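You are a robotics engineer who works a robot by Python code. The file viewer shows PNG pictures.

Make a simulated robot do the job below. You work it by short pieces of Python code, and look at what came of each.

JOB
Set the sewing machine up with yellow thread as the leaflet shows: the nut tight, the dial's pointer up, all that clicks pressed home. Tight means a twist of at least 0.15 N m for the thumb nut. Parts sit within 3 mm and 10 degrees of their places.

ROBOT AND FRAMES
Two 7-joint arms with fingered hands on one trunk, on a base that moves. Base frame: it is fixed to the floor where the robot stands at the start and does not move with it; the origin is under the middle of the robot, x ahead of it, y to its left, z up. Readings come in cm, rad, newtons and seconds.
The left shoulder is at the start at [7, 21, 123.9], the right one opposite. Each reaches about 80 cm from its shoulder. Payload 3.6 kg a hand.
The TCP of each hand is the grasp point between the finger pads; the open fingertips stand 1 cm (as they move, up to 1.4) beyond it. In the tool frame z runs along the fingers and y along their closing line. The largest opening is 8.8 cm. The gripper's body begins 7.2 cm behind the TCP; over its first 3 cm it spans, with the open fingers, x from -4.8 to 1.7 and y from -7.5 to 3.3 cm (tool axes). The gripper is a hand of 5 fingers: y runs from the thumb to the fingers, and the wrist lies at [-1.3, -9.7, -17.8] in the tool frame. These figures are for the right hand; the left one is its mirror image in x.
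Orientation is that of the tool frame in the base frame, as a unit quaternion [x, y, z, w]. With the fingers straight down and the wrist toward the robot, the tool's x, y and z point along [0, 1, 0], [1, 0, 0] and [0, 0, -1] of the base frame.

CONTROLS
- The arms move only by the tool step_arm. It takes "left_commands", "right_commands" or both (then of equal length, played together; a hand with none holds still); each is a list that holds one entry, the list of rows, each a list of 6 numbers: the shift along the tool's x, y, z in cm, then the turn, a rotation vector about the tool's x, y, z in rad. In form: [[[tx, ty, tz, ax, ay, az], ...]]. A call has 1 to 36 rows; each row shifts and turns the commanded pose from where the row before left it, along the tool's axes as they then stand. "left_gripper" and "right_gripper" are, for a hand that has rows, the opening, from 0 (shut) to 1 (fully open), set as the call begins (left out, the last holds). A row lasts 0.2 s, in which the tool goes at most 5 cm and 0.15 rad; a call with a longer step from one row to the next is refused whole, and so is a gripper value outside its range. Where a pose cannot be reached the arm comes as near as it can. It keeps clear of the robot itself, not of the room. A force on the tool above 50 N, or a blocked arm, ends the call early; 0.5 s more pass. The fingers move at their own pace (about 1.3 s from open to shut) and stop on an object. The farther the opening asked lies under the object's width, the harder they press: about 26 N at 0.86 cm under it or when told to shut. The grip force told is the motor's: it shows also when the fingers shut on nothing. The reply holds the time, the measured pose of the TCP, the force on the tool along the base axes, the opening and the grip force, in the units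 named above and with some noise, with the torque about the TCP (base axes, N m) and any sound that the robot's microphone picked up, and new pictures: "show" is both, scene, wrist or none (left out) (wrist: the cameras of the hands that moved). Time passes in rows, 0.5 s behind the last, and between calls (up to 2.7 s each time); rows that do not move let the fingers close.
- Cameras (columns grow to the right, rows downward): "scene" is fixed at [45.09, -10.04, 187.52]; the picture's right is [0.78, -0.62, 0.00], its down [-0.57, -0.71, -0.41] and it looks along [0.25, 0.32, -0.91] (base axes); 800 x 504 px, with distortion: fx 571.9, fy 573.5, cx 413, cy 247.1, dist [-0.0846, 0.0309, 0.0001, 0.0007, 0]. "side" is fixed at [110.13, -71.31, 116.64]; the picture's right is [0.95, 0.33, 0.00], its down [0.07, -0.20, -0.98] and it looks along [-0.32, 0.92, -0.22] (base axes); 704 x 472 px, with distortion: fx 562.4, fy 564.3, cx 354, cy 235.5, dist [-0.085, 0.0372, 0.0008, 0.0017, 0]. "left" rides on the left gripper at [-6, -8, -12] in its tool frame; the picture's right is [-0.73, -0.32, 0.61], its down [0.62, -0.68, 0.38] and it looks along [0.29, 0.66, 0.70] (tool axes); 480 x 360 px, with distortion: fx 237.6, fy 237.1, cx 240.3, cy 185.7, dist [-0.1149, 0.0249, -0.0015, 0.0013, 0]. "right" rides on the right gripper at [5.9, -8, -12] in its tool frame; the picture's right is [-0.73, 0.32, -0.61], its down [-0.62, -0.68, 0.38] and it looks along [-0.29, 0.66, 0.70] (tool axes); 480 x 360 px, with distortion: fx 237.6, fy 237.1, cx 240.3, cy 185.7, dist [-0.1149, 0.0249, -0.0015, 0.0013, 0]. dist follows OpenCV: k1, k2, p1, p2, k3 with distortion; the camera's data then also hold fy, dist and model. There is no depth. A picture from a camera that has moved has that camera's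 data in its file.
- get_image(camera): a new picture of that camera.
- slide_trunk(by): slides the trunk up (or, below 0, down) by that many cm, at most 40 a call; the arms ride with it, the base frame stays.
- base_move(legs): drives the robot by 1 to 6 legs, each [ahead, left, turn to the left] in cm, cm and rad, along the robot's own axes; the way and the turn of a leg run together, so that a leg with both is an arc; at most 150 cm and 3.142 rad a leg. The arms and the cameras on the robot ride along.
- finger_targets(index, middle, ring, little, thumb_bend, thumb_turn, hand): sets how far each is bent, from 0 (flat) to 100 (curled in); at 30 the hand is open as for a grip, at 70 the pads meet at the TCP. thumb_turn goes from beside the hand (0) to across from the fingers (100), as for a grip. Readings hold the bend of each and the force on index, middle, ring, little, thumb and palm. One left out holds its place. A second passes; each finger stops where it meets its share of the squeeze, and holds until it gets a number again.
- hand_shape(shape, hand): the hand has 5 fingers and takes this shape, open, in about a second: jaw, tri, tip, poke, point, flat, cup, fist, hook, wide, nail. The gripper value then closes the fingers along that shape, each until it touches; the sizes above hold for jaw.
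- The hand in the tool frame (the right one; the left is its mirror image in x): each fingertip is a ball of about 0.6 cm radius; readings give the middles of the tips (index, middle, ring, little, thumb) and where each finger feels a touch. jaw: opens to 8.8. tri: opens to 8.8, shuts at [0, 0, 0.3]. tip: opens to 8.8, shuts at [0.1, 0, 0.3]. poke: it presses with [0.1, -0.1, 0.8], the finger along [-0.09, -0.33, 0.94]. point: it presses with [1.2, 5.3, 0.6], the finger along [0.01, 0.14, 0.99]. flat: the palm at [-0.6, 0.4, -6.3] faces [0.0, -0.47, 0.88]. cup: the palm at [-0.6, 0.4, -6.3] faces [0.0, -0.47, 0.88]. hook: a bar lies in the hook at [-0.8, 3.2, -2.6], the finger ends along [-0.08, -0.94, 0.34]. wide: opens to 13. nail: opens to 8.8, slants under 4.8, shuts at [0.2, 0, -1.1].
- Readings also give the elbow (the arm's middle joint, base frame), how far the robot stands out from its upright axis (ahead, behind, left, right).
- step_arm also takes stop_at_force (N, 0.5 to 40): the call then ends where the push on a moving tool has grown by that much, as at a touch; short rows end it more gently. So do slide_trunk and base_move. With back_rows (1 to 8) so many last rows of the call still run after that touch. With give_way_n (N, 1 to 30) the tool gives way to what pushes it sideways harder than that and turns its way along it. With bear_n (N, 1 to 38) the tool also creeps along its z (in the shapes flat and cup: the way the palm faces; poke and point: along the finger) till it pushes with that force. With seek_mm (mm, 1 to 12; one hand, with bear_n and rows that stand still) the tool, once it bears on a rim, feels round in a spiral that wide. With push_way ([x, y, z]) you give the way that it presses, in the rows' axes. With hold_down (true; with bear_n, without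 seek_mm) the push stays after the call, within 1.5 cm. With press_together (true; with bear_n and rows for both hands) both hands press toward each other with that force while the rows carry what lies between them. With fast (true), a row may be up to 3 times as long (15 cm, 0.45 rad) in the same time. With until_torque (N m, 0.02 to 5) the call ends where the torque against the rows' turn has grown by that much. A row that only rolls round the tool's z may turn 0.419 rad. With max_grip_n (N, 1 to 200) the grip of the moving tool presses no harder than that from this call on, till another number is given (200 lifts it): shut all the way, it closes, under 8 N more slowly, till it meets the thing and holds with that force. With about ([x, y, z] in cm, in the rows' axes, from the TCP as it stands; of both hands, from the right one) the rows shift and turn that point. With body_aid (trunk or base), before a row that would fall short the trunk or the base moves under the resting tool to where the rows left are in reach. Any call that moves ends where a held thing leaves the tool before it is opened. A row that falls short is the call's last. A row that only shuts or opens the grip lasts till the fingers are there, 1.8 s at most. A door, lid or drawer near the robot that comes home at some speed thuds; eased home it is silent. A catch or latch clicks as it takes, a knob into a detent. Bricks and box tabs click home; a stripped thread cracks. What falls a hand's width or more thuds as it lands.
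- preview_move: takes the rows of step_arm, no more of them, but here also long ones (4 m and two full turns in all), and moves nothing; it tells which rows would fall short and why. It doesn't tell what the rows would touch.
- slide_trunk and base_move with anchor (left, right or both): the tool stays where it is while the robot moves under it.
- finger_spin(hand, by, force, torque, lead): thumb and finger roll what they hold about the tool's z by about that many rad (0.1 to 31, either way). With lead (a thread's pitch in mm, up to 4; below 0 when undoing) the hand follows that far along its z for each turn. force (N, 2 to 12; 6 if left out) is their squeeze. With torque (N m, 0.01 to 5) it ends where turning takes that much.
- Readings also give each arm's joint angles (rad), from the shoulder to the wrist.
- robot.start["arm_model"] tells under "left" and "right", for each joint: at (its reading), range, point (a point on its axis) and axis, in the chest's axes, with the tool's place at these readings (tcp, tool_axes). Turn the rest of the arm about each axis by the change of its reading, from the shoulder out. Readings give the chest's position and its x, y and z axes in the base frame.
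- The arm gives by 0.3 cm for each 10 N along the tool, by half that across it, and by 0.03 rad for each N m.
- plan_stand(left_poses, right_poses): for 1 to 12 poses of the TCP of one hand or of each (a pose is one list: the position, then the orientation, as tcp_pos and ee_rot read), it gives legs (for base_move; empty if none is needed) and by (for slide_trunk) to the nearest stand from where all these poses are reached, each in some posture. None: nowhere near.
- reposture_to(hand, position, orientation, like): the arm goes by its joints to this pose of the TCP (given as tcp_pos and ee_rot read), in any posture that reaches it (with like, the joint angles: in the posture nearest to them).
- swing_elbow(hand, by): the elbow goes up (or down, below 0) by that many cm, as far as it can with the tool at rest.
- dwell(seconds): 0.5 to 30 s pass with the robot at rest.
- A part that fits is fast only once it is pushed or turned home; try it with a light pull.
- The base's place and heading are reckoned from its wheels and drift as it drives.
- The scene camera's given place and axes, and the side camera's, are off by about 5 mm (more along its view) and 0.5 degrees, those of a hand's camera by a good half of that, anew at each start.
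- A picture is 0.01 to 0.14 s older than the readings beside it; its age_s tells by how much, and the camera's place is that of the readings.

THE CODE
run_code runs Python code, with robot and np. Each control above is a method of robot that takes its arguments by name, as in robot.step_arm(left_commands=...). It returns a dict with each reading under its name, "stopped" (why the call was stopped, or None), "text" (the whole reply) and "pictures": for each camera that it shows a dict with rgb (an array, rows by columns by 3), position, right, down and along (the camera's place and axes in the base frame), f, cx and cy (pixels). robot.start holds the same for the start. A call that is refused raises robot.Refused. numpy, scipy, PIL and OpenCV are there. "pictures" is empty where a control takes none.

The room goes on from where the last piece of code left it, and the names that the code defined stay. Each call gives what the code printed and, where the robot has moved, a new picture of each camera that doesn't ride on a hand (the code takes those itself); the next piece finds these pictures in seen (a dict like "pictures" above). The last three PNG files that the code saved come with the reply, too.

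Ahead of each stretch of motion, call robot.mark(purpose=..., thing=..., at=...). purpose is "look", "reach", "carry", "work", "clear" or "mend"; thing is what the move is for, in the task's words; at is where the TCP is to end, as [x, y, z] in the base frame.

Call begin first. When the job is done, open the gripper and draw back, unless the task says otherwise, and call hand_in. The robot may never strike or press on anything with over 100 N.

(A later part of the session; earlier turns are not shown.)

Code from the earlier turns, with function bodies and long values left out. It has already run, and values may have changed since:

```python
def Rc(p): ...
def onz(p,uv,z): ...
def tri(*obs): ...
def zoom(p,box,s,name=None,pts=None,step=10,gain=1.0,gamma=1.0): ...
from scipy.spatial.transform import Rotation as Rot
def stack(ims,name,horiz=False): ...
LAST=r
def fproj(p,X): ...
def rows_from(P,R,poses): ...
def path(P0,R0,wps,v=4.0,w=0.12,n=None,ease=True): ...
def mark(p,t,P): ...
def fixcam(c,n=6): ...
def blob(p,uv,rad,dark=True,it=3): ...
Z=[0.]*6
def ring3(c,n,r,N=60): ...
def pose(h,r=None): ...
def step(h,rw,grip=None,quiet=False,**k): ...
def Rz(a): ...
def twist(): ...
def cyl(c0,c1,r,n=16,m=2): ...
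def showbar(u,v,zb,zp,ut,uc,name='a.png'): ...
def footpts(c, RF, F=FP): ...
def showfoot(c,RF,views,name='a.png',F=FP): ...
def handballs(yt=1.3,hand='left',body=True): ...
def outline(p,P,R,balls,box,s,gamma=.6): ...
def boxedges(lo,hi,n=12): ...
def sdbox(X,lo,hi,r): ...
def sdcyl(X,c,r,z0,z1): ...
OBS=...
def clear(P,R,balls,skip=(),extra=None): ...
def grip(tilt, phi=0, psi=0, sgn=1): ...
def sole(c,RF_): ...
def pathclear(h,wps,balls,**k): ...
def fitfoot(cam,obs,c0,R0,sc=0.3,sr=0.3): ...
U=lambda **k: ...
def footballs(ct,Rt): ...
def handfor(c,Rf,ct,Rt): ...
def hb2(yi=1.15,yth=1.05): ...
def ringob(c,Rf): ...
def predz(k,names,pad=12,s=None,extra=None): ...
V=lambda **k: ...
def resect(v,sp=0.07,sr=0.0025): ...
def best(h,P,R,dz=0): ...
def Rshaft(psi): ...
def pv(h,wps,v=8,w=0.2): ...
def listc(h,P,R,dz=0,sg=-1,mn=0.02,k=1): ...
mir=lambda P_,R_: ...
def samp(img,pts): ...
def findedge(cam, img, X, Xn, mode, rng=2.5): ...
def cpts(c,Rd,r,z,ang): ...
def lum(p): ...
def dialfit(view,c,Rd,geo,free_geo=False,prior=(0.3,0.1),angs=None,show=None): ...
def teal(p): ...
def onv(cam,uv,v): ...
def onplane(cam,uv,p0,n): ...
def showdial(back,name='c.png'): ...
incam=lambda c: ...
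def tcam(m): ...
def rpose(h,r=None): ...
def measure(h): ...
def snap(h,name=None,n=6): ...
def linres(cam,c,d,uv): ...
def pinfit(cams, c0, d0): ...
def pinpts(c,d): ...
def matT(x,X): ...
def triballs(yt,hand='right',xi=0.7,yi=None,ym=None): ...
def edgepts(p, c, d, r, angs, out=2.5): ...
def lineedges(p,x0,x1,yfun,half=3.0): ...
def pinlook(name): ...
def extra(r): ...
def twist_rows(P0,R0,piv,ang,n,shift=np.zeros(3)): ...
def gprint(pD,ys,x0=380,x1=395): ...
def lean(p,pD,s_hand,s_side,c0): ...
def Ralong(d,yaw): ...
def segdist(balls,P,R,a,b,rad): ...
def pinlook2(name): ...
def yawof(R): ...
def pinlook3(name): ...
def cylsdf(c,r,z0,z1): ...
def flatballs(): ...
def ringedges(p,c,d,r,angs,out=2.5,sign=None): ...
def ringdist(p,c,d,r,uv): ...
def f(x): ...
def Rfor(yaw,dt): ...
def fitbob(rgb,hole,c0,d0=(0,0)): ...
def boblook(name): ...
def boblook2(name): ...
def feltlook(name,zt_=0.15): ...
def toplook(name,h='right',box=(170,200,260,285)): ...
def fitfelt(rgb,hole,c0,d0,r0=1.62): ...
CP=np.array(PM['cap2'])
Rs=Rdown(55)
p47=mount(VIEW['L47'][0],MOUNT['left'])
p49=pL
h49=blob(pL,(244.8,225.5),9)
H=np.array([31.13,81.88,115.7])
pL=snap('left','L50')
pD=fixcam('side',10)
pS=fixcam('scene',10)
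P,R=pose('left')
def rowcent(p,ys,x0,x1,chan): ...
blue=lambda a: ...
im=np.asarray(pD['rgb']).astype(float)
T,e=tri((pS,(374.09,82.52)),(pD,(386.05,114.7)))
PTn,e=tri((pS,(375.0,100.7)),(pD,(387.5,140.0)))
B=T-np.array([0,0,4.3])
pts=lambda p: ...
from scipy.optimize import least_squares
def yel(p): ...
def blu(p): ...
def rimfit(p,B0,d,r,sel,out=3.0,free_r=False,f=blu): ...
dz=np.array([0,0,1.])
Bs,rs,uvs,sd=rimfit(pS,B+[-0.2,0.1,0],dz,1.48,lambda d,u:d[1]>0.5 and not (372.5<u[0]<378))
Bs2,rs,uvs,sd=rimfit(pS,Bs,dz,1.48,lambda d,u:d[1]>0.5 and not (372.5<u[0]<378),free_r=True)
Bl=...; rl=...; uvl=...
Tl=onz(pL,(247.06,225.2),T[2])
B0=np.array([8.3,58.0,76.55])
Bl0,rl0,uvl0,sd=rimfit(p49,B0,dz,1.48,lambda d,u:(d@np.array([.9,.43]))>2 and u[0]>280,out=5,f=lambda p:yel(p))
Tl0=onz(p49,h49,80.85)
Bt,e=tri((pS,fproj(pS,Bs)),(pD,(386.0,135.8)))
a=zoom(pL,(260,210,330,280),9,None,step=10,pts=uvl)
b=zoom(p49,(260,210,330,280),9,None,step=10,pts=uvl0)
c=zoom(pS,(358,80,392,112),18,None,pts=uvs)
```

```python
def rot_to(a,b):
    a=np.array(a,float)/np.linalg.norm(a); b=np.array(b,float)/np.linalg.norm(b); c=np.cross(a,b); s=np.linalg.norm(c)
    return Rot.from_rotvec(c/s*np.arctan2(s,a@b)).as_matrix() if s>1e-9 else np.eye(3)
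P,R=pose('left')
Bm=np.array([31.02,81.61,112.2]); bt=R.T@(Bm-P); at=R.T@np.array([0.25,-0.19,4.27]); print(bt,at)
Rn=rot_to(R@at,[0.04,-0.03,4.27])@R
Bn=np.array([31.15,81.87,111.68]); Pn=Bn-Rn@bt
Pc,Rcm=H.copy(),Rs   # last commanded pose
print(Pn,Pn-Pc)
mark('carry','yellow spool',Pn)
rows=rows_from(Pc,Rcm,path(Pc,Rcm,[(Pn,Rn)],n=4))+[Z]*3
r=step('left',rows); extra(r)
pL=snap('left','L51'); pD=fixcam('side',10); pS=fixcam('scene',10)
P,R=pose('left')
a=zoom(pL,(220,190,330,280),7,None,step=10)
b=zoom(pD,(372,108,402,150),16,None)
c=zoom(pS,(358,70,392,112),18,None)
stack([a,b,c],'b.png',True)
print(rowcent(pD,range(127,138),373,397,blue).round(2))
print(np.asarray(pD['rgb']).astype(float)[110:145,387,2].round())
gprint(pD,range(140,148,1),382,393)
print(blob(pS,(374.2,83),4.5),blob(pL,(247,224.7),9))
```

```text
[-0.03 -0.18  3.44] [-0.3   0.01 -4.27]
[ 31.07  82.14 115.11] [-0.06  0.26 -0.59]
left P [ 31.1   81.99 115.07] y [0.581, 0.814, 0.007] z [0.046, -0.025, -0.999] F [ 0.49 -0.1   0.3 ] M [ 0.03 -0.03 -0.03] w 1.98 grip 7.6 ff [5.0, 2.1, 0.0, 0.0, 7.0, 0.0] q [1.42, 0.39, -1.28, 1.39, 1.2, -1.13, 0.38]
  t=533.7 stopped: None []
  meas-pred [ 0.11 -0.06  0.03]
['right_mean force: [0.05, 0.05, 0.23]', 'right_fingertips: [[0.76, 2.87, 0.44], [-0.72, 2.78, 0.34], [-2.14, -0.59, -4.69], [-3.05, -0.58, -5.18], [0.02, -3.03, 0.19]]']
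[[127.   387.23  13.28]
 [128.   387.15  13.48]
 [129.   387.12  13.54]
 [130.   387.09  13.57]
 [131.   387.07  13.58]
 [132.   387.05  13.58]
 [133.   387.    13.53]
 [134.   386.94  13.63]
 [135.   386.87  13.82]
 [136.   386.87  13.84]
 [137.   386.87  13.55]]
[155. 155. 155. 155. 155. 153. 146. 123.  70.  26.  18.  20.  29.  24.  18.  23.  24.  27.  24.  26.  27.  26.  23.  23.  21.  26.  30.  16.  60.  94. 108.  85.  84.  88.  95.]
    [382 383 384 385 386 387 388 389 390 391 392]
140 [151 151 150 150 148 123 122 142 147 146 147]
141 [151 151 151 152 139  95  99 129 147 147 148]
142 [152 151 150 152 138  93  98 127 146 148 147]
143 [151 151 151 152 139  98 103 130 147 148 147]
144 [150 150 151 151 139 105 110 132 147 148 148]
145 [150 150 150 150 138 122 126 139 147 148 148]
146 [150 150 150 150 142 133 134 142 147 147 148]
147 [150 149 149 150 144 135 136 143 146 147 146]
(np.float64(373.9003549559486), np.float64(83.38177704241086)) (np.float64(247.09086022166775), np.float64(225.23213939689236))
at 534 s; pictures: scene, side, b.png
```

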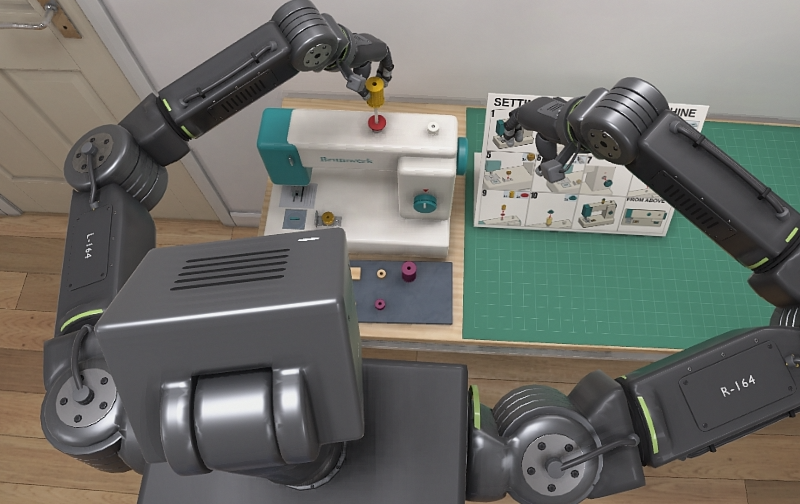

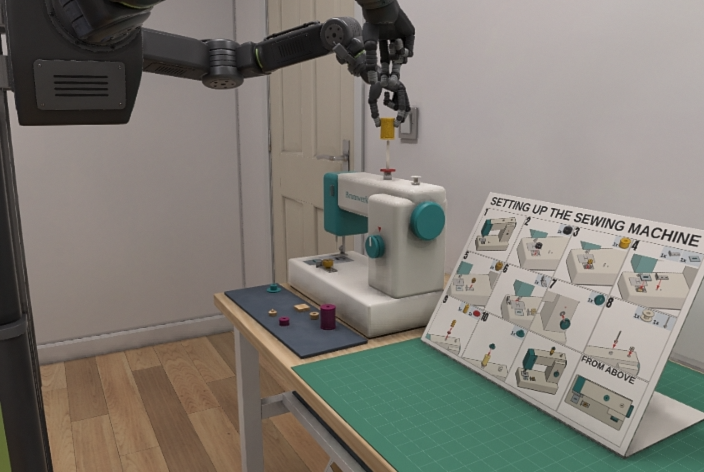

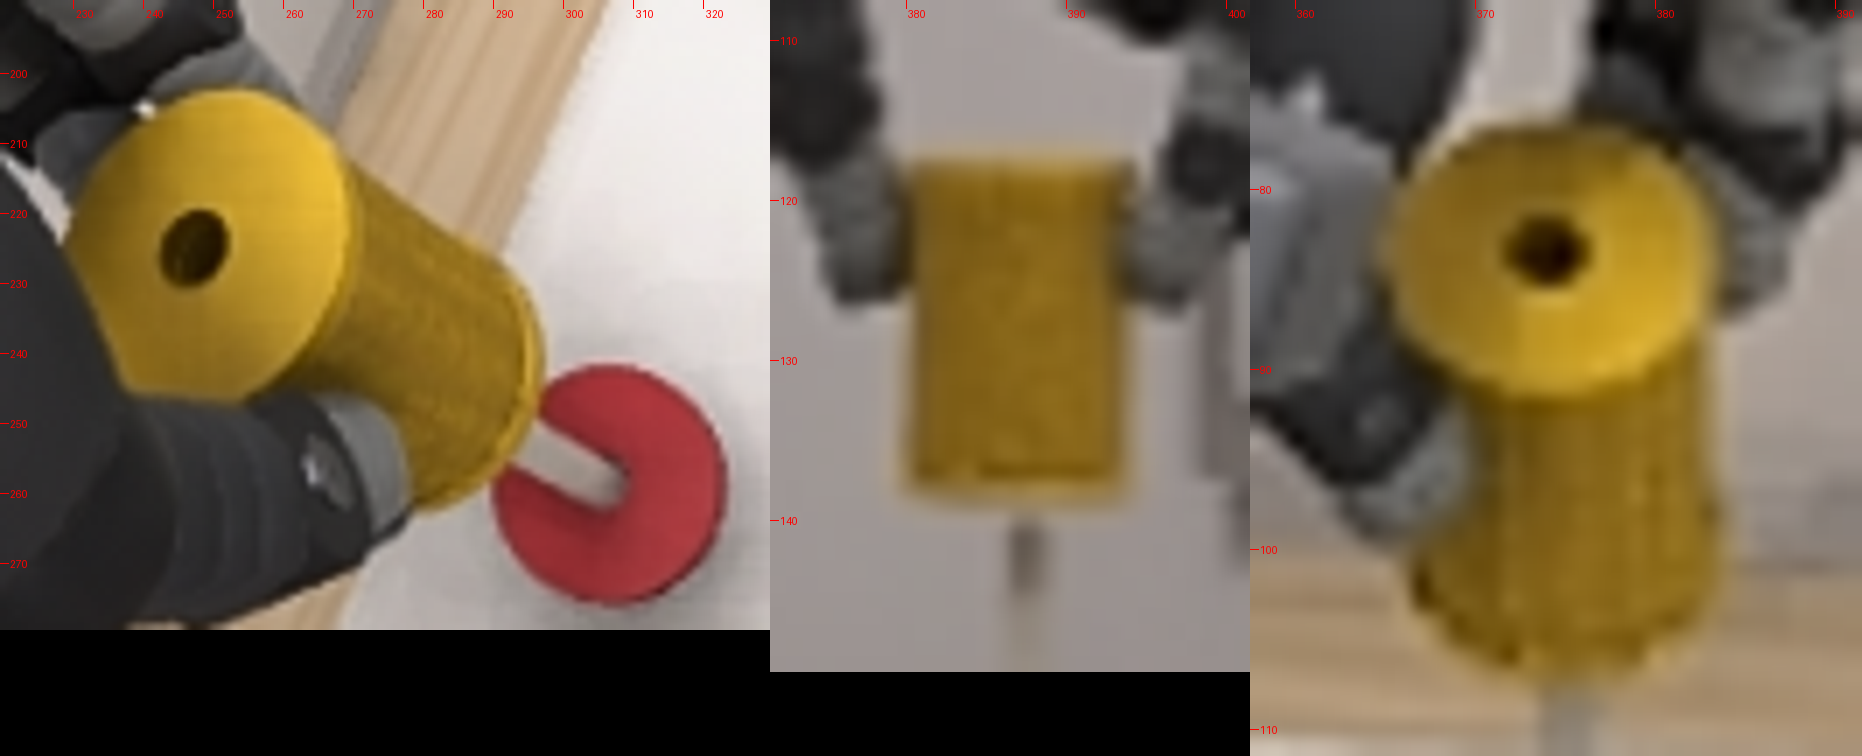

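```python
T,e=tri((pS,(373.9,83.38)),(pD,(387.25,117.3))); print('top',T,e)
Bp=P+R@bt; print('pred bottom',Bp)
Bs,rs,uvs,sd=rimfit(pS,Bp,dz,1.48,lambda d,u:d[1]>0.5 and not (372.5<u[0]<378),out=1.5); print('scene',Bs,len(uvs),sd,fproj(pS,Bs))
Bt,e=tri((pS,fproj(pS,Bs)),(pD,(386.88,138.4))); print('bottom',Bt,e,'lean',T-Bt)
Bl,rl,uvl,sd=rimfit(pL,Bp,dz,1.48,lambda d,u:(d@np.array([.9,.43]))>2 and u[0]>280 and not(243<u[1]<258),out=4); print('hand',Bl,rl,len(uvl),sd,fproj(pL,Bl))
# rod line in the hand picture
g=np.asarray(pL['rgb']).astype(float)[...,1]
from scipy.ndimage import map_coordinates
cs=[]
for c in ([296,252.5],[299,254.2],[302,256],[304,257]):
    n=np.array([-0.49,0.87]); s=np.linspace(-8,8,161); pr=map_coordinates(g,[c[1]+s*n[1],c[0]+s*n[0]],order=1); gr=np.gradient(pr)
    a,b=s[gr.argmax()],s[gr.argmin()]; cs.append(np.array(c)+n*(a+b)/2); print(cs[-1],b-a)
print(fproj(pL,np.linspace(PTn,[31.0,82.0,105.45],7)))
zoom(pL,(260,220,330,280),12,'b.png',step=10,pts=np.r_[uvl,cs,fproj(pL,np.linspace(PTn,[31.0,82.0,105.45],7)),[fproj(pL,Bl)]])
```

```text
top [ 31.24  81.7  115.92] [array([ 0.1, -0.1]), array([-0.1,  0.1])]
pred bottom [ 31.18  81.74 111.63]
scene [ 31.15  81.8  111.63] 27 0.18464699092365025 [374.94  99.86]
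bottom [ 31.16  81.74 111.71] [array([-0.,  0.]), array([ 0., -0.])] lean [ 0.08 -0.04  4.21]
hand [ 31.23  81.67 111.63] 1.48 18 0.1091634634550404 [278.52 242.59]
[295.66 253.11] 7.000000000000001
[298.53 255.03] 7.1
[301.56 256.78] 6.6000000000000005
[303.51 257.87] 6.8
[[277.58 243.42]
 [282.99 246.59]
 [287.97 249.51]
 [292.58 252.21]
 [296.85 254.7 ]
 [300.82 257.02]
 [304.51 259.17]]
at 534 s; pictures: b.png
```

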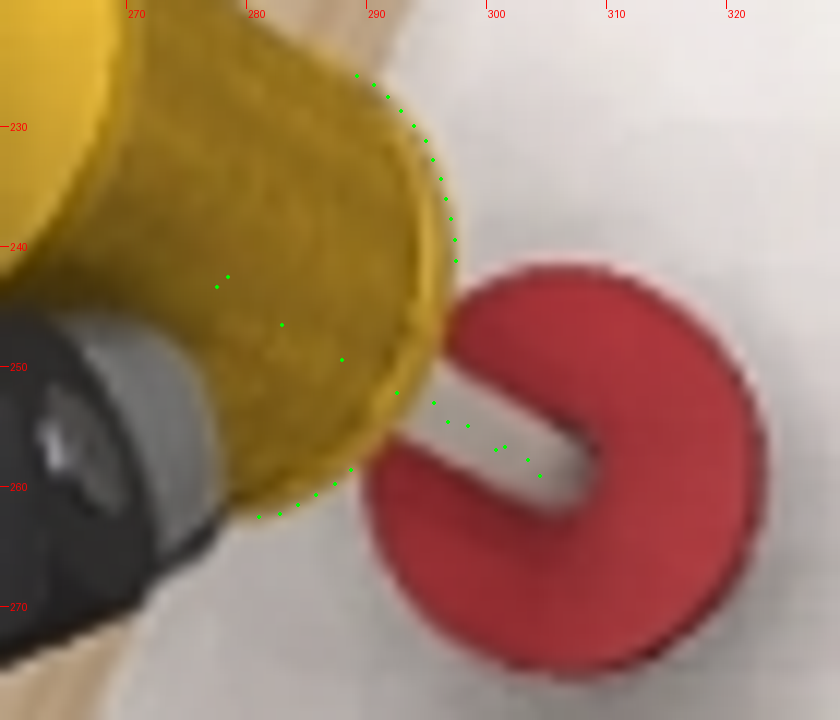

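```python
Pc,Rcm=Pn.copy(),Rn.copy()
Rv=rot_to([0.08,-0.04,4.21],[0,0,1])@Rcm
Bc=Pc+Rcm@bt     # commanded bottom (true one lies about (0.01,-0.13,0.03) from it)
def Bpose(zb):
    s=np.clip((111.0-zb)/(111.0-105.45),0,1)
    b=np.array([31.15,81.95,zb])*np.array([1,1,1])+s*np.array([-0.15,0.09,0])
    Rr=(Rot.from_rotvec(s*Rot.from_matrix(Rv@Rcm.T).as_rotvec())).as_matrix()@Rcm
    return b-Rr@bt,Rr
zs=[111.62,111.5,111.35,111.2,111.0,110.75,110.4,109.95,109.45,108.95,108.45,107.95,107.45,106.95,106.5,106.15,105.85,105.65,105.5,105.38,105.28]
ps=[Bpose(z) for z in zs]
print(clear(*ps[-1],triballs(1.6,'left'))[:2])
mark('carry','yellow spool',ps[-1][0])
r=step('left',rows_from(Pc,Rcm,ps),stop_at_force=2.0); extra(r)
pL=snap('left','L52'); pD=fixcam('side',10); pS=fixcam('scene',10)
P,R=pose('left'); print(P+R@bt, r['left_fingertips'])
a=zoom(pL,(200,180,330,280),6,None,step=10)
b=zoom(pD,(367,120,407,185),12,None)
c=zoom(pS,(355,80,397,135),14,None)
stack([a,b,c],'b.png',True)
```

```text
(np.float64(0.23250650136562867), 'rod')
left P [ 30.91  82.25 108.76] y [0.58, 0.815, 0.009] z [0.063, -0.034, -0.997] F [1.51 0.4  1.6 ] M [ 0.    0.01 -0.02] w 2.1 grip 6.5 ff [5.8, 1.4, 0.0, 0.1, 7.0, 0.1] q [1.31, 0.39, -1.32, 1.35, 1.15, -1.02, 0.36]
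  t=538.2 stopped: None []
  meas-pred [0.06 0.01 0.18]
['right_fingertips: [[0.76, 2.87, 0.44], [-0.72, 2.78, 0.34], [-2.14, -0.59, -4.69], [-3.05, -0.58, -5.18], [0.02, -3.03, 0.19]]']
[ 31.04  81.96 105.33] [[-0.66, 1.56, 0.44], [0.85, 1.43, 0.3], [2.1, -0.36, -5.47], [3.12, -0.36, -5.88], [0.15, -1.99, 0.2]]
at 538 s; pictures: scene, side, b.png
```

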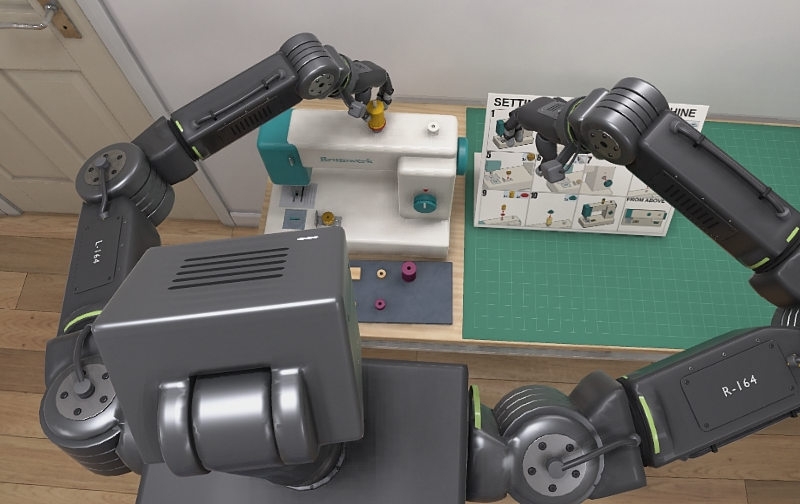

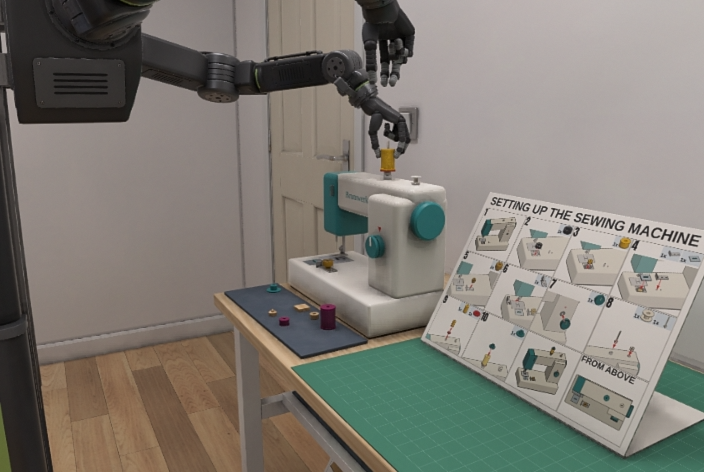

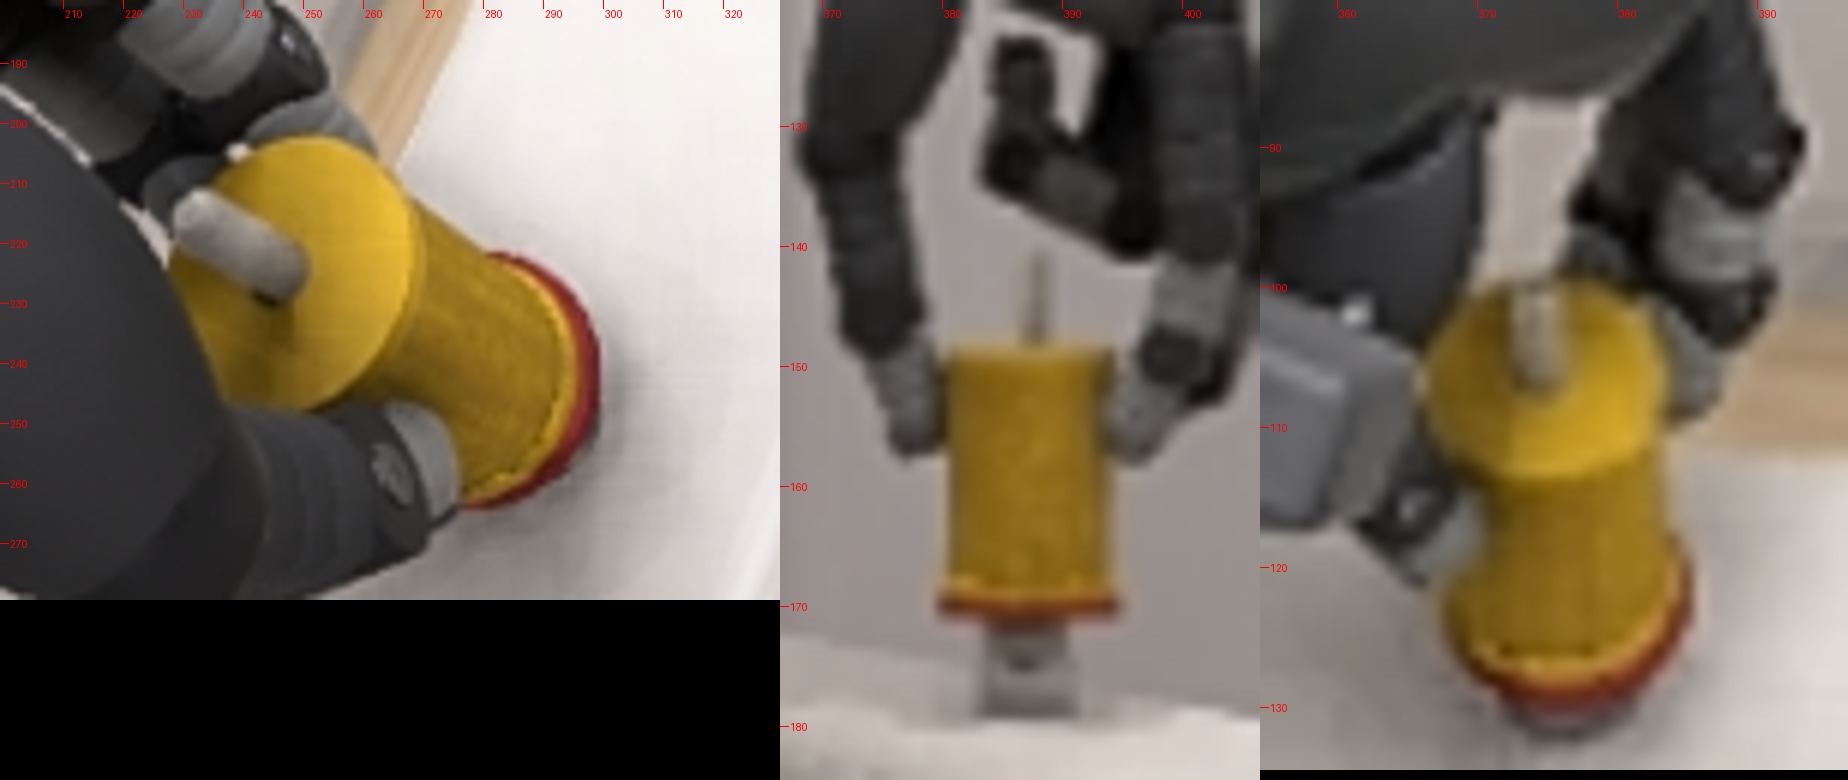

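```python
OBS['rod']=cylsdf(np.array([31.07,82.0,105.4]),0.3,6.0) if False else OBS['rod']
def vcyl(c,r,z0,z1):
    def f(X):
        dr=np.hypot(X[:,0]-c[0],X[:,1]-c[1])-r; dzz=np.maximum(z0-X[:,2],X[:,2]-z1)
        return np.hypot(np.maximum(dr,0),np.maximum(dzz,0))+np.minimum(np.maximum(dr,dzz),0)
    return f
OBS['rod']=vcyl((31.08,82.0),0.3,105,111.4); OBS['yspool']=vcyl((31.05,81.98),1.5,105.45,109.75)
P,R=pose('left')
tb=triballs(2.75,'left'); X=P+tb[:,:3]@R.T; d=OBS['rod'](X)-tb[:,3]; print(d.min(),tb[d.argmin()], R.T@(np.array([31.08,82,111.4])-P))
HC=CP.copy(); HC[2]=81.0
wps=[(P+[0.05,-0.05,2.5],R),(P+[0,-0.1,5.5],R),(np.array([27,77,115.0]),Rs),(np.array([19,68,108.0]),Rs),(np.array([12.2,63.2,94.0]),Rs),(HC+[0,0,3],Rs),(HC,Rs)]
pathclear('left',wps,tb,skip=('rod',))
pathclear('left',wps,tb,skip=('rod','yspool'))
print(pv('left',wps,v=4,w=0.12))
for yt in (2.75,2.1,1.9,1.3):
    print(yt,[(round(clear(np.r_[CP[:2],z],Rs,triballs(yt,'left'),skip=('cap','mat'))[0],2),clear(np.r_[CP[:2],z],Rs,triballs(yt,'left'),skip=('cap','mat'))[1]) for z in (77.9,79,81,83)])
a=zoom(p47,(235,175,290,230),14,None,pts=np.r_[fproj(p47,ring3(CP,dz,0.8,20)),fproj(p47,ring3(np.r_[CP[:2],76.9],dz,1.65,30))])
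b=zoom(pD,(260,275,288,300),28,None,pts=np.r_[fproj(pD,ring3(CP,dz,0.8,20)),fproj(pD,ring3(np.r_[CP[:2],76.9],dz,1.65,30))])
stack([a,b],'b.png',True)
```

```text
1.7071397609337984 [ 0.   -2.85  0.3   0.75] [-0.47 -0.08 -2.61]
min clearance 0.47 yspool at [ 30.94  82.23 109.76] step 1 of 112
min clearance 0.90 bed at [11.09 63.87 81.  ] step 111 of 112
(17, 'every row is in reach')
2.75 [(np.float64(0.72), 'bed'), (np.float64(0.72), 'bed'), (np.float64(0.9), 'bed'), (np.float64(1.41), 'bed')]
2.1 [(np.float64(0.95), 'bed'), (np.float64(0.95), 'bed'), (np.float64(1.18), 'bed'), (np.float64(1.79), 'bed')]
1.9 [(np.float64(1.03), 'bed'), (np.float64(1.03), 'bed'), (np.float64(1.26), 'bed'), (np.float64(1.91), 'bed')]
1.3 [(np.float64(1.17), 'bed'), (np.float64(1.25), 'bed'), (np.float64(1.48), 'bed'), (np.float64(2.28), 'bed')]
at 538 s; pictures: scene, side, b.png
```

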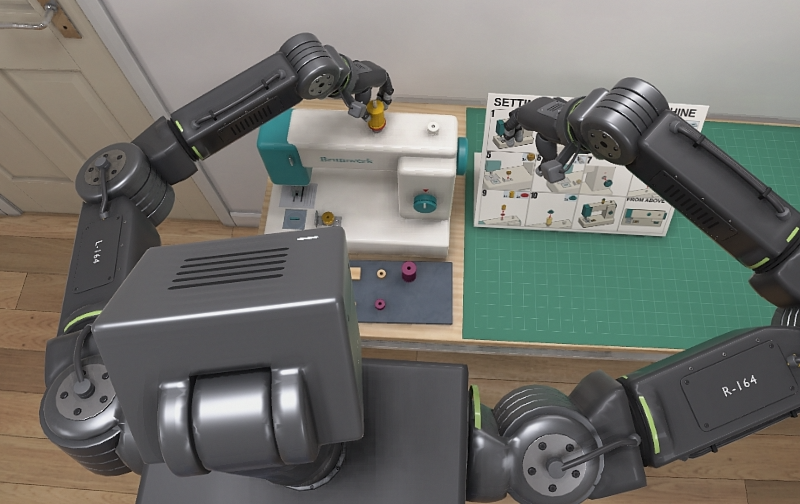

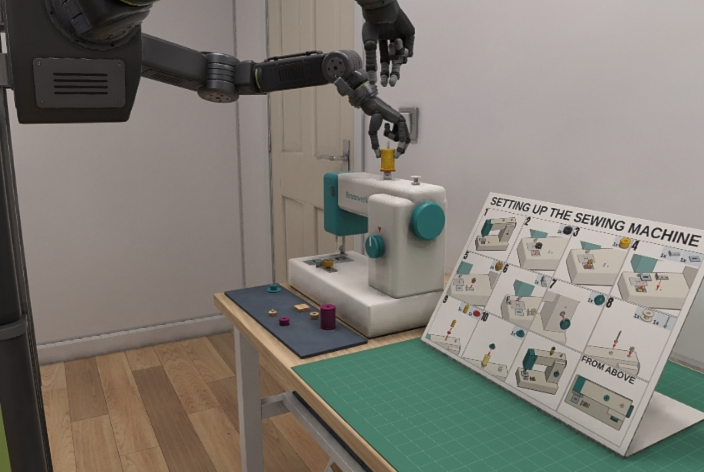

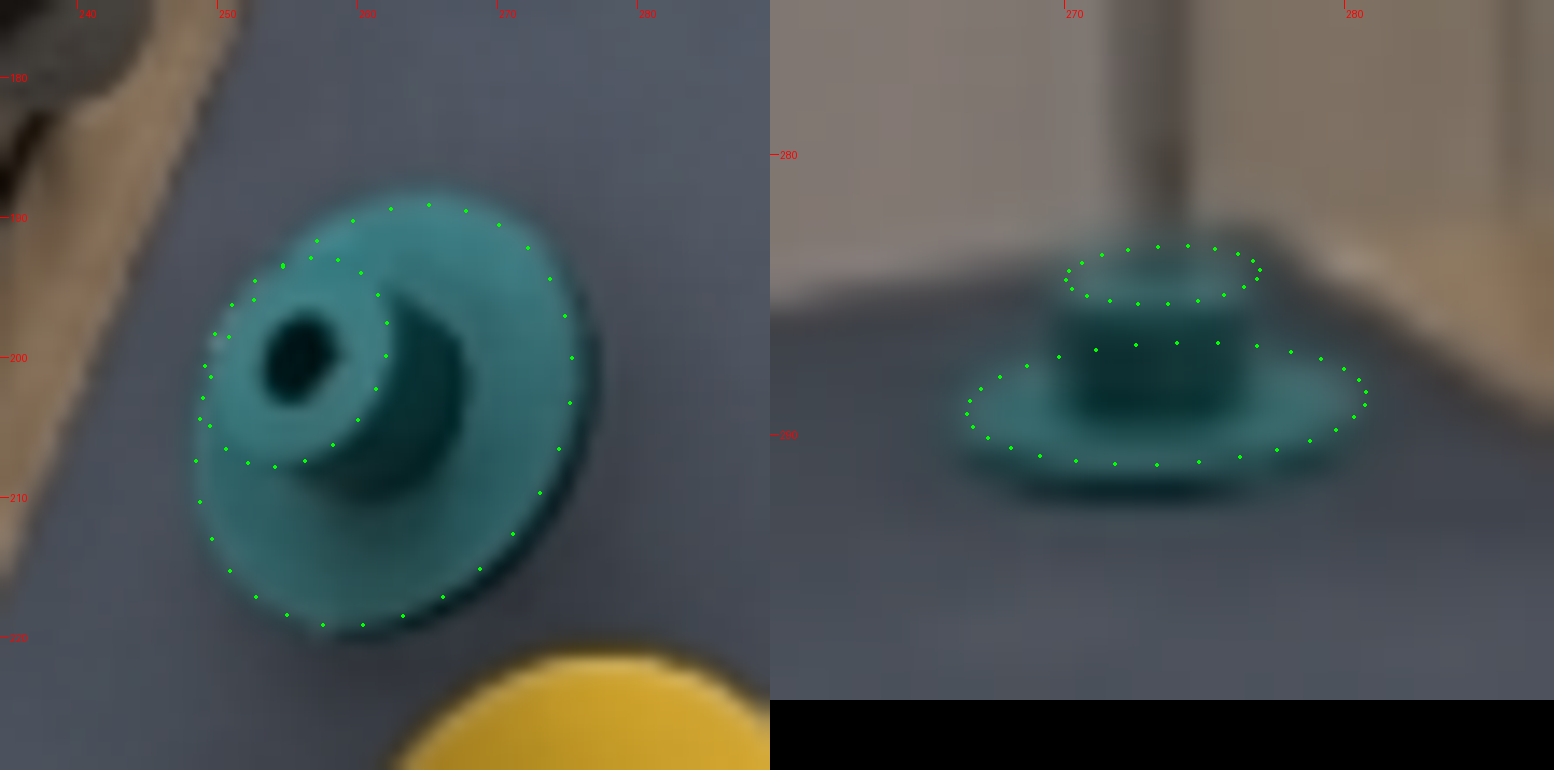

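```python
P,R=pose('left')
U=P+[0.05,-0.1,5.0]
mark('clear','yellow spool',U)
r=step('left',[Z]*3+rows_from(P,R,[(P+[0,0,0.4],R),(P+[0.02,-0.03,1.4],R),(P+[0.04,-0.06,3.0],R),(U,R)]),grip=0.5); extra(r)
pD1=fixcam('side',4)
HC=np.r_[CP[:2],80.0]
mark('reach','teal cap',HC)
P,R=pose('left')
wps=[(np.array([27,77,114.5]),Rs),(np.array([19,68,108.0]),Rs),(np.array([12.2,63.0,94.0]),Rs),(HC+[0,-0.3,4],Rs),(HC+[0,0,1.0],Rs)]
pathclear('left',wps,triballs(2.2,'left'))
ps=path(P,R,wps,v=4.0)+[(HC+[0,0,d],Rs) for d in (0.55,0.2,0,0,0)]
r=step('left',rows_from(P,R,ps),grip=0.31); extra(r); print(r['left_fingertips'])
Pc,Rcm=HC.copy(),Rs
pL=snap('left','L53'); pD=fixcam('side',10); pS=fixcam('scene',10)
P,R=pose('left')
a=zoom(pL,(220,180,330,280),7,None,pts=np.r_[fproj(pL,ring3(CP,dz,0.8,20)),fproj(pL,ring3(np.r_[CP[:2],76.9],dz,1.7,30))])
b=zoom(pD,(250,250,300,300),14,None)
c=zoom(pD,(372,130,402,185),13,None)
stack([a,b,c],'b.png',True)
```

```text
left P [ 30.97  82.12 113.65] y [0.579, 0.815, 0.008] z [0.062, -0.034, -0.997] F [-0.98  0.2   0.3 ] M [-0.02 -0.02 -0.01] w 4.39 grip 0.1 ff [0.0, 0.0, 0.0, 0.0, 0.0, 0.1] q [1.38, 0.39, -1.28, 1.38, 1.19, -1.11, 0.37]
  t=541.4 stopped: None []
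  meas-pred [ 0.01 -0.05 -0.2 ]
['right_fingertips: [[0.76, 2.87, 0.44], [-0.72, 2.78, 0.34], [-2.14, -0.59, -4.69], [-3.05, -0.58, -5.18], [0.02, -3.03, 0.19]]']
min clearance 1.14 bed at [11.09 63.87 81.  ] step 100 of 101
left P [11.17 63.9  79.9 ] y [0.578, 0.816, -0.002] z [0.002, -0.003, -1.0] F [-0.91  0.13 -0.1 ] M [0.04 0.03 0.01] w 2.72 grip 0.0 ff [0.0, 0.0, 0.1, 0.0, 0.0, 0.0] q [0.66, 0.92, -1.49, 1.63, 0.5, -0.39, 0.61]
  t=546.3 stopped: None []
  meas-pred [ 0.09  0.03 -0.11]
['right_mean force: [0.27, -0.01, 0.17]', 'right_fingertips: [[0.76, 2.87, 0.44], [-0.72, 2.78, 0.34], [-2.14, -0.59, -4.69], [-3.05, -0.58, -5.18], [0.02, -3.03, 0.19]]']
[[-0.71, 1.9, 0.29], [0.66, 2.01, 0.26], [2.05, -0.62, -4.54], [3.09, -0.68, -5.19], [0.05, -2.02, 0.18]]
at 546 s; pictures: scene, side, b.png
```

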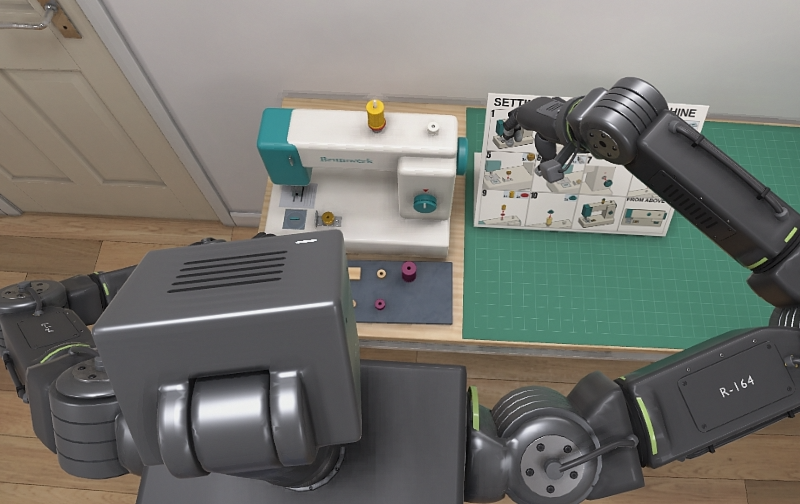

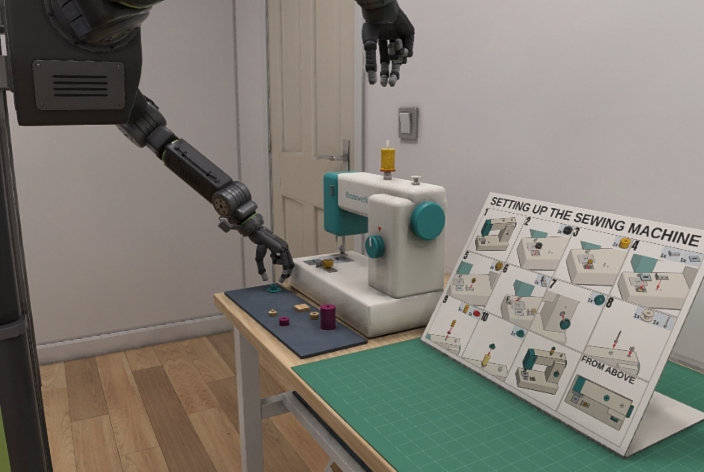

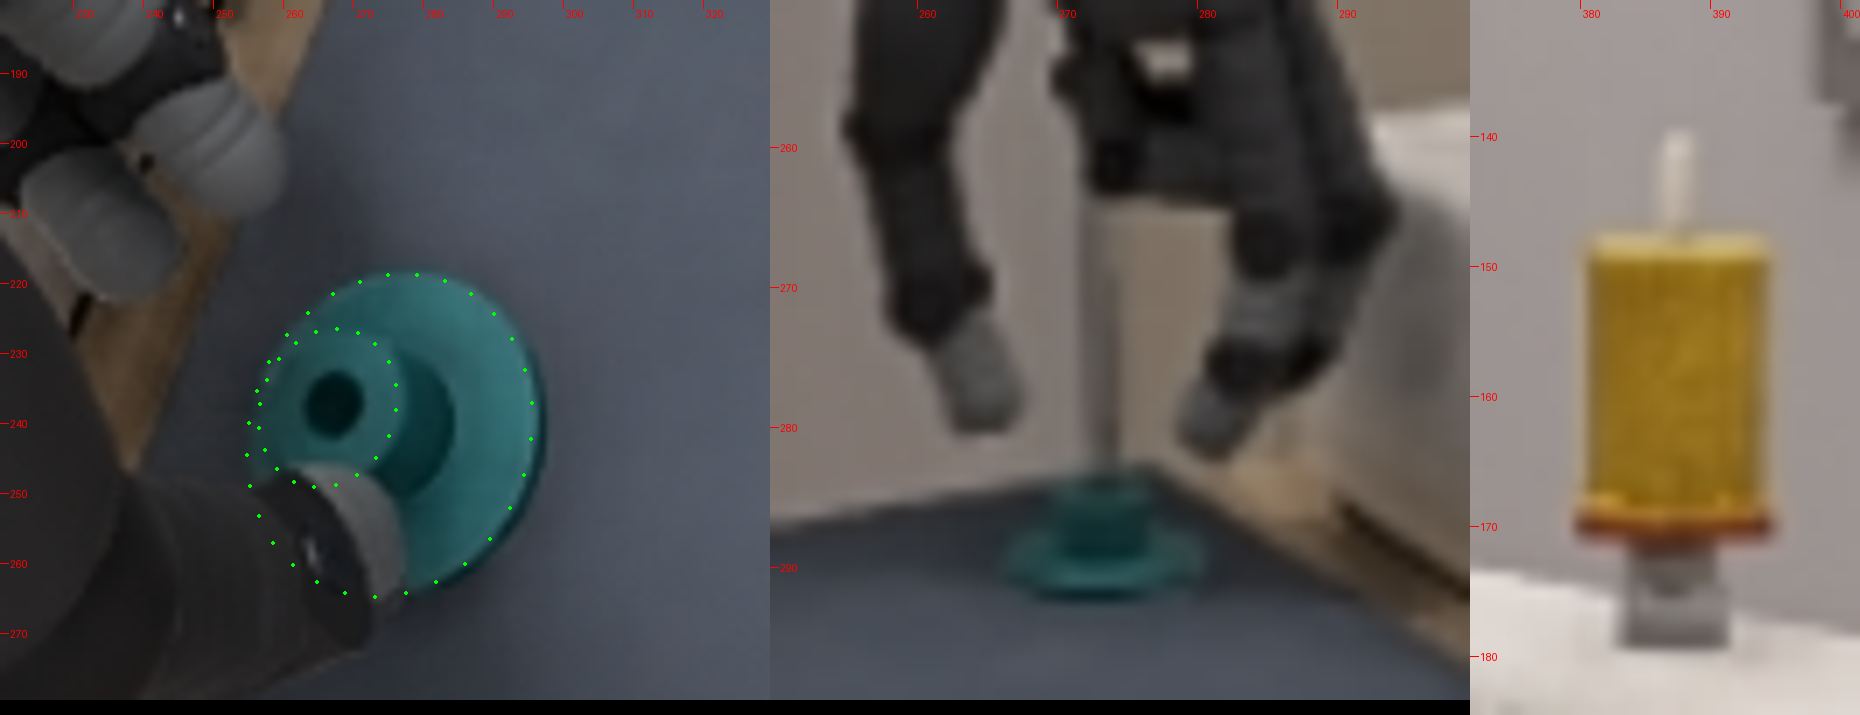

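```python
hc=blob(pL,(267,237.3),8); print(hc)
h47c=blob(p47,(255.8,200),5)
X,e=tri((p47,h47c),(pL,hc)); print(X,e)
for z in (77.8,77.9,78.0): Q=onz(pL,hc,z); print(Q,R.T@(Q-P))
tips=np.array(LAST['left_fingertips']); print(fproj(pD,P+tips[[0,1,4]]@R.T), fproj(pD,CP), fproj(pD,P))
print(fproj(pL,P+tips[[0,1,4]]@R.T))
pl=fproj(pL,P+tips[[0,1,4]]@R.T)
circ=lambda c,r:np.array([[c[0]+r*np.cos(t),c[1]+r*np.sin(t)] for t in np.linspace(0,6.28,24)])
dd=[np.linalg.norm(P+R@t-pL['position']) for t in tips[[0,1,4]]]
zoom(pL,(220,180,300,280),9,'b.png',pts=np.r_[tuple(circ(c,237*0.6/d) for c,d in zip(pl,dd))],gain=1.6)
# pin tip now
PTn,e=tri((pS,blob(pS,(374.3,99.6),2.2,dark=False)),(pD,(387.5,139.8))); print(PTn,e)
gprint(pD,range(138,148),382,393)
zoom(pS,(362,92,388,120),24,'c.png')
```

```text
(np.float64(266.9964747191011), np.float64(237.41174651477323))
[11.12 63.84 77.98] [array([ 0.1, -0. ]), array([-0.2,  0. ])]
[11.13 63.95 77.8 ] [0.07 0.02 2.1 ]
[11.13 63.88 77.9 ] [ 0.03 -0.04  2.  ]
[11.13 63.81 78.  ] [-0.01 -0.09  1.9 ]
[[280.85 278.92]
 [282.7  277.13]
 [265.1  276.93]] [273.53 284.32] [273.52 276.55]
[[251.05 202.83]
 [235.95 213.17]
 [263.68 257.84]]
[ 31.05  81.91 111.39] [array([ 0.2, -0.3]), array([-0.2,  0.1])]
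    [382 383 384 385 386 387 388 389 390 391 392]
138 [155 155 155 155 154 154 155 154 154 154 155]
139 [155 155 155 154 153 155 155 154 154 154 154]
140 [155 155 155 154 155 177 177 159 153 154 154]
141 [155 155 154 153 162 193 186 161 153 153 154]
142 [155 154 155 154 167 185 176 158 152 153 154]
143 [155 154 154 153 167 184 175 158 153 154 154]
144 [155 154 154 153 167 180 171 157 153 153 154]
145 [154 154 154 153 164 176 166 154 152 153 154]
146 [153 153 152 152 161 173 163 152 151 151 152]
147 [152 150 150 149 157 157 146 146 148 148 149]
at 546 s; pictures: b.png, c.png
```

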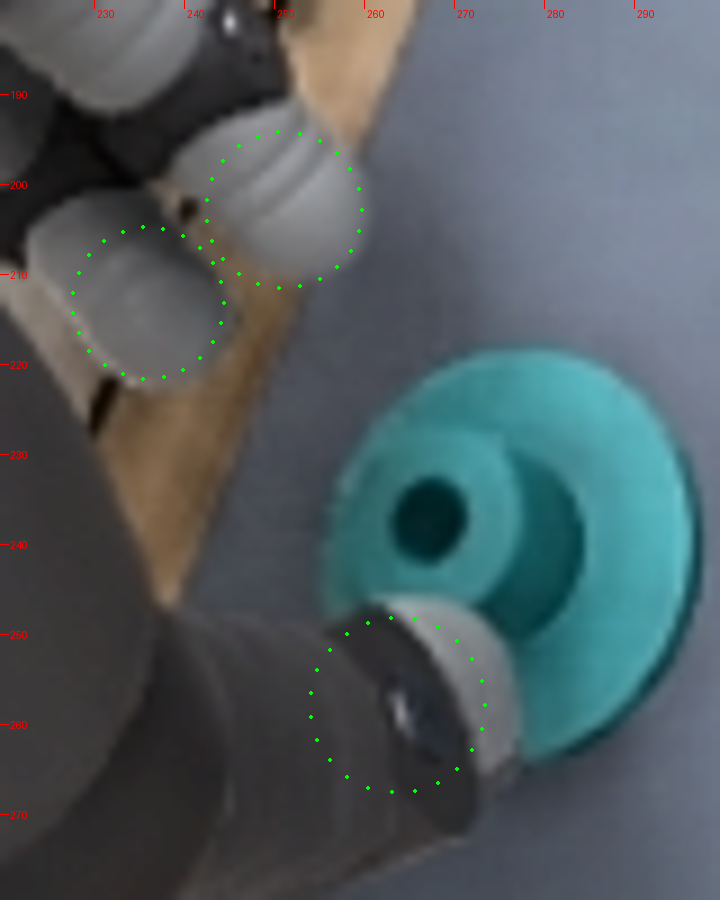

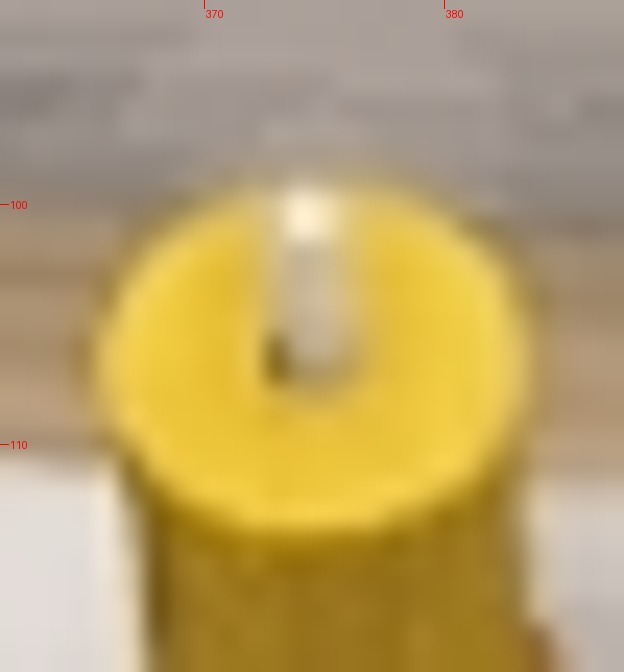

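```python
G=np.array([11.04,63.76,77.98])
mark('reach','teal cap',G)
ps=[(np.r_[G[:2],z],Rs) for z in (79.6,79.0,78.5,78.2,78.05,77.98,77.98)]
r=step('left',rows_from(Pc,Rcm,ps),stop_at_force=2.0); extra(r)
Pc=G.copy()
pL=snap('left','L54'); pD=fixcam('side',10)
P,R=pose('left')
hc=blob(pL,fproj(pL,X),8); Q=onz(pL,hc,77.98); print(hc,Q,R.T@(Q-P))
a=zoom(pL,(220,180,310,280),7,None,gain=1.5)
b=zoom(pD,(250,250,300,300),14,None,gain=1.3)
stack([a,b],'b.png',True)
```

```text
left P [11.14 63.88 77.91] y [0.577, 0.816, -0.001] z [0.003, -0.003, -1.0] F [-0.7   0.18  1.  ] M [ 0.02 -0.02  0.01] w 2.72 grip 0.1 ff [0.1, 0.0, 0.1, 0.0, 0.0, 0.1] q [0.64, 0.89, -1.49, 1.55, 0.48, -0.35, 0.6]
  t=548.0 stopped: None []
  meas-pred [0.02 0.18 0.06]
['right_fingertips: [[0.76, 2.87, 0.44], [-0.72, 2.78, 0.34], [-2.14, -0.59, -4.69], [-3.05, -0.58, -5.18], [0.02, -3.03, 0.19]]']
(np.float64(251.92161596538193), np.float64(230.09596381440952)) [11.1  63.7  77.98] [-0.08 -0.17 -0.07]
at 548 s; pictures: scene, side, b.png
```

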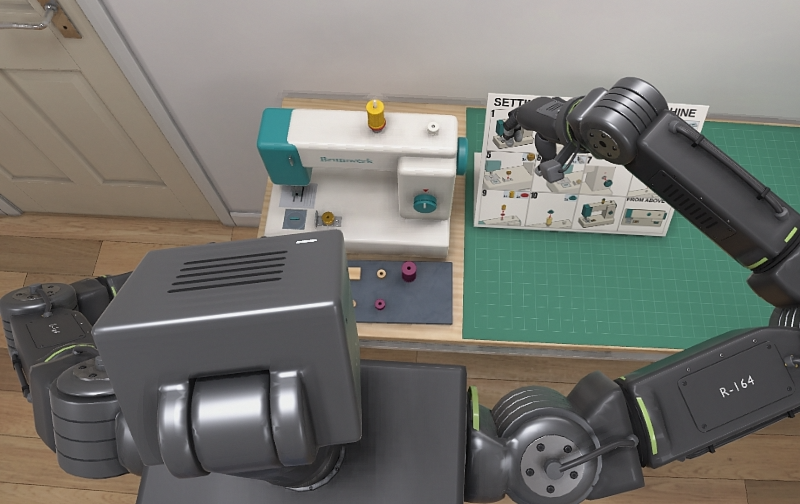

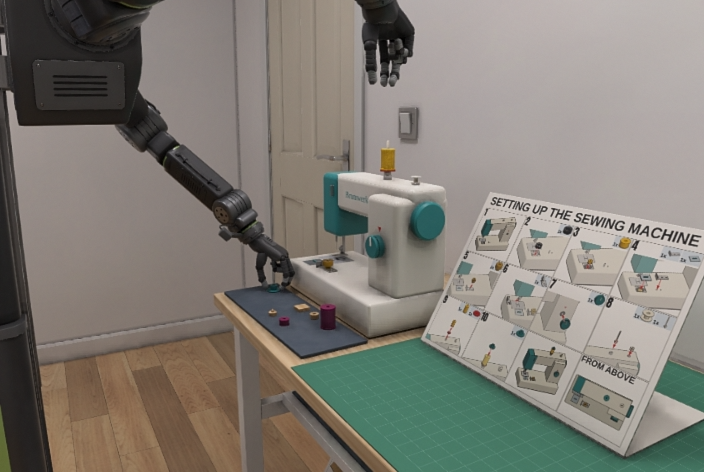

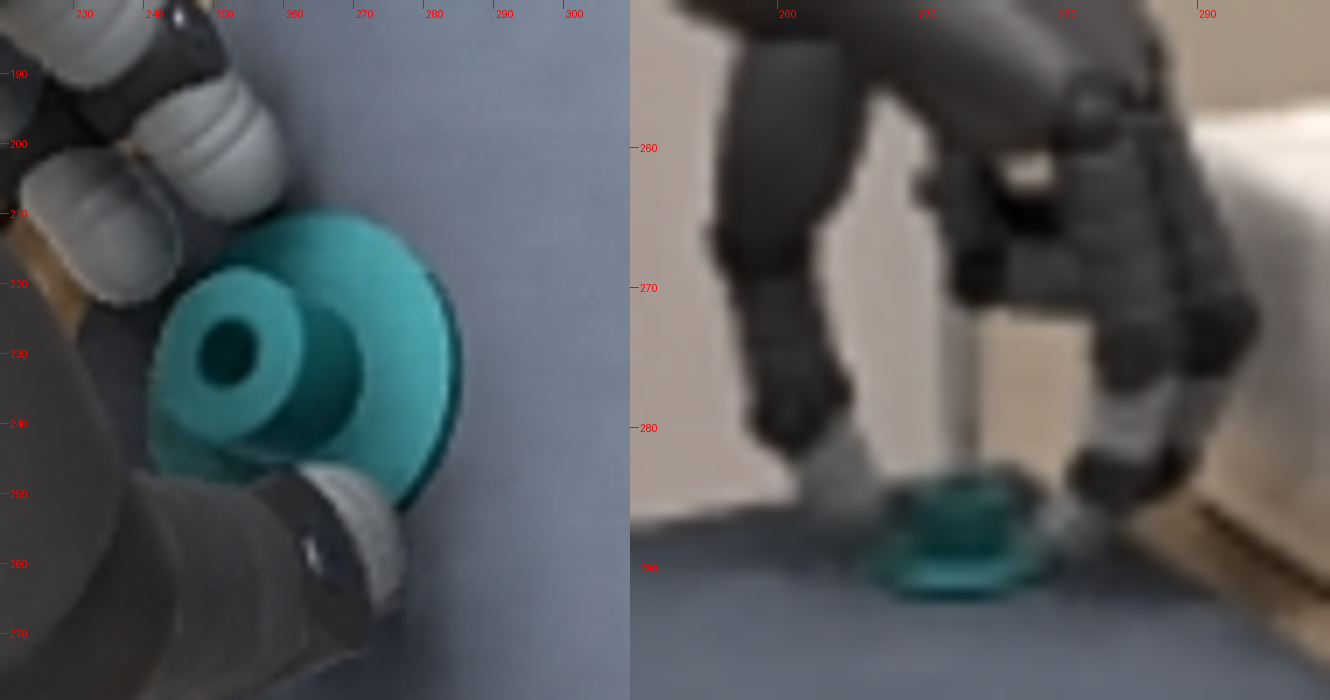

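```python
r=step('left',[Z],grip=0.0,max_grip_n=7); extra(r); print(r['left_fingertips'])
pL=snap('left','L55'); pD=fixcam('side',10)
P,R=pose('left'); p55=pL; P55,R55=P.copy(),R.copy()
hc=blob(pL,(252,229),8); Q=onz(pL,hc,77.9); print(hc,Q,R.T@(Q-P))
a=zoom(pL,(220,180,310,280),7,None,gain=1.5)
b=zoom(pD,(250,250,300,300),14,None,gain=1.3)
stack([a,b],'b.png',True)
```

```text
left P [11.14 63.9  77.91] y [0.577, 0.816, -0.001] z [0.003, -0.004, -1.0] F [1.03 0.64 0.  ] M [-0.03 -0.03 -0.03] w 1.63 grip 5.2 ff [1.1, 1.0, 0.0, 0.0, 2.2, 0.1] q [0.64, 0.89, -1.49, 1.55, 0.48, -0.35, 0.6]
  t=549.2 stopped: None []
  meas-pred [0.01 0.06 0.01]
['right_mean force: [-0.1, -0.16, -0.15]', 'right_fingertips: [[0.76, 2.87, 0.44], [-0.72, 2.78, 0.34], [-2.14, -0.59, -4.69], [-3.05, -0.58, -5.18], [0.02, -3.03, 0.19]]']
[[-0.68, 0.94, 0.15], [0.65, 1.18, 0.21], [2.04, -0.57, -4.89], [3.02, -0.67, -5.26], [-0.09, -1.14, 0.14]]
(np.float64(248.78862988666208), np.float64(230.41534303453298)) [11.01 63.95 77.9 ] [ 0.14 -0.05  0.01]
at 549 s; pictures: scene, side, b.png
```

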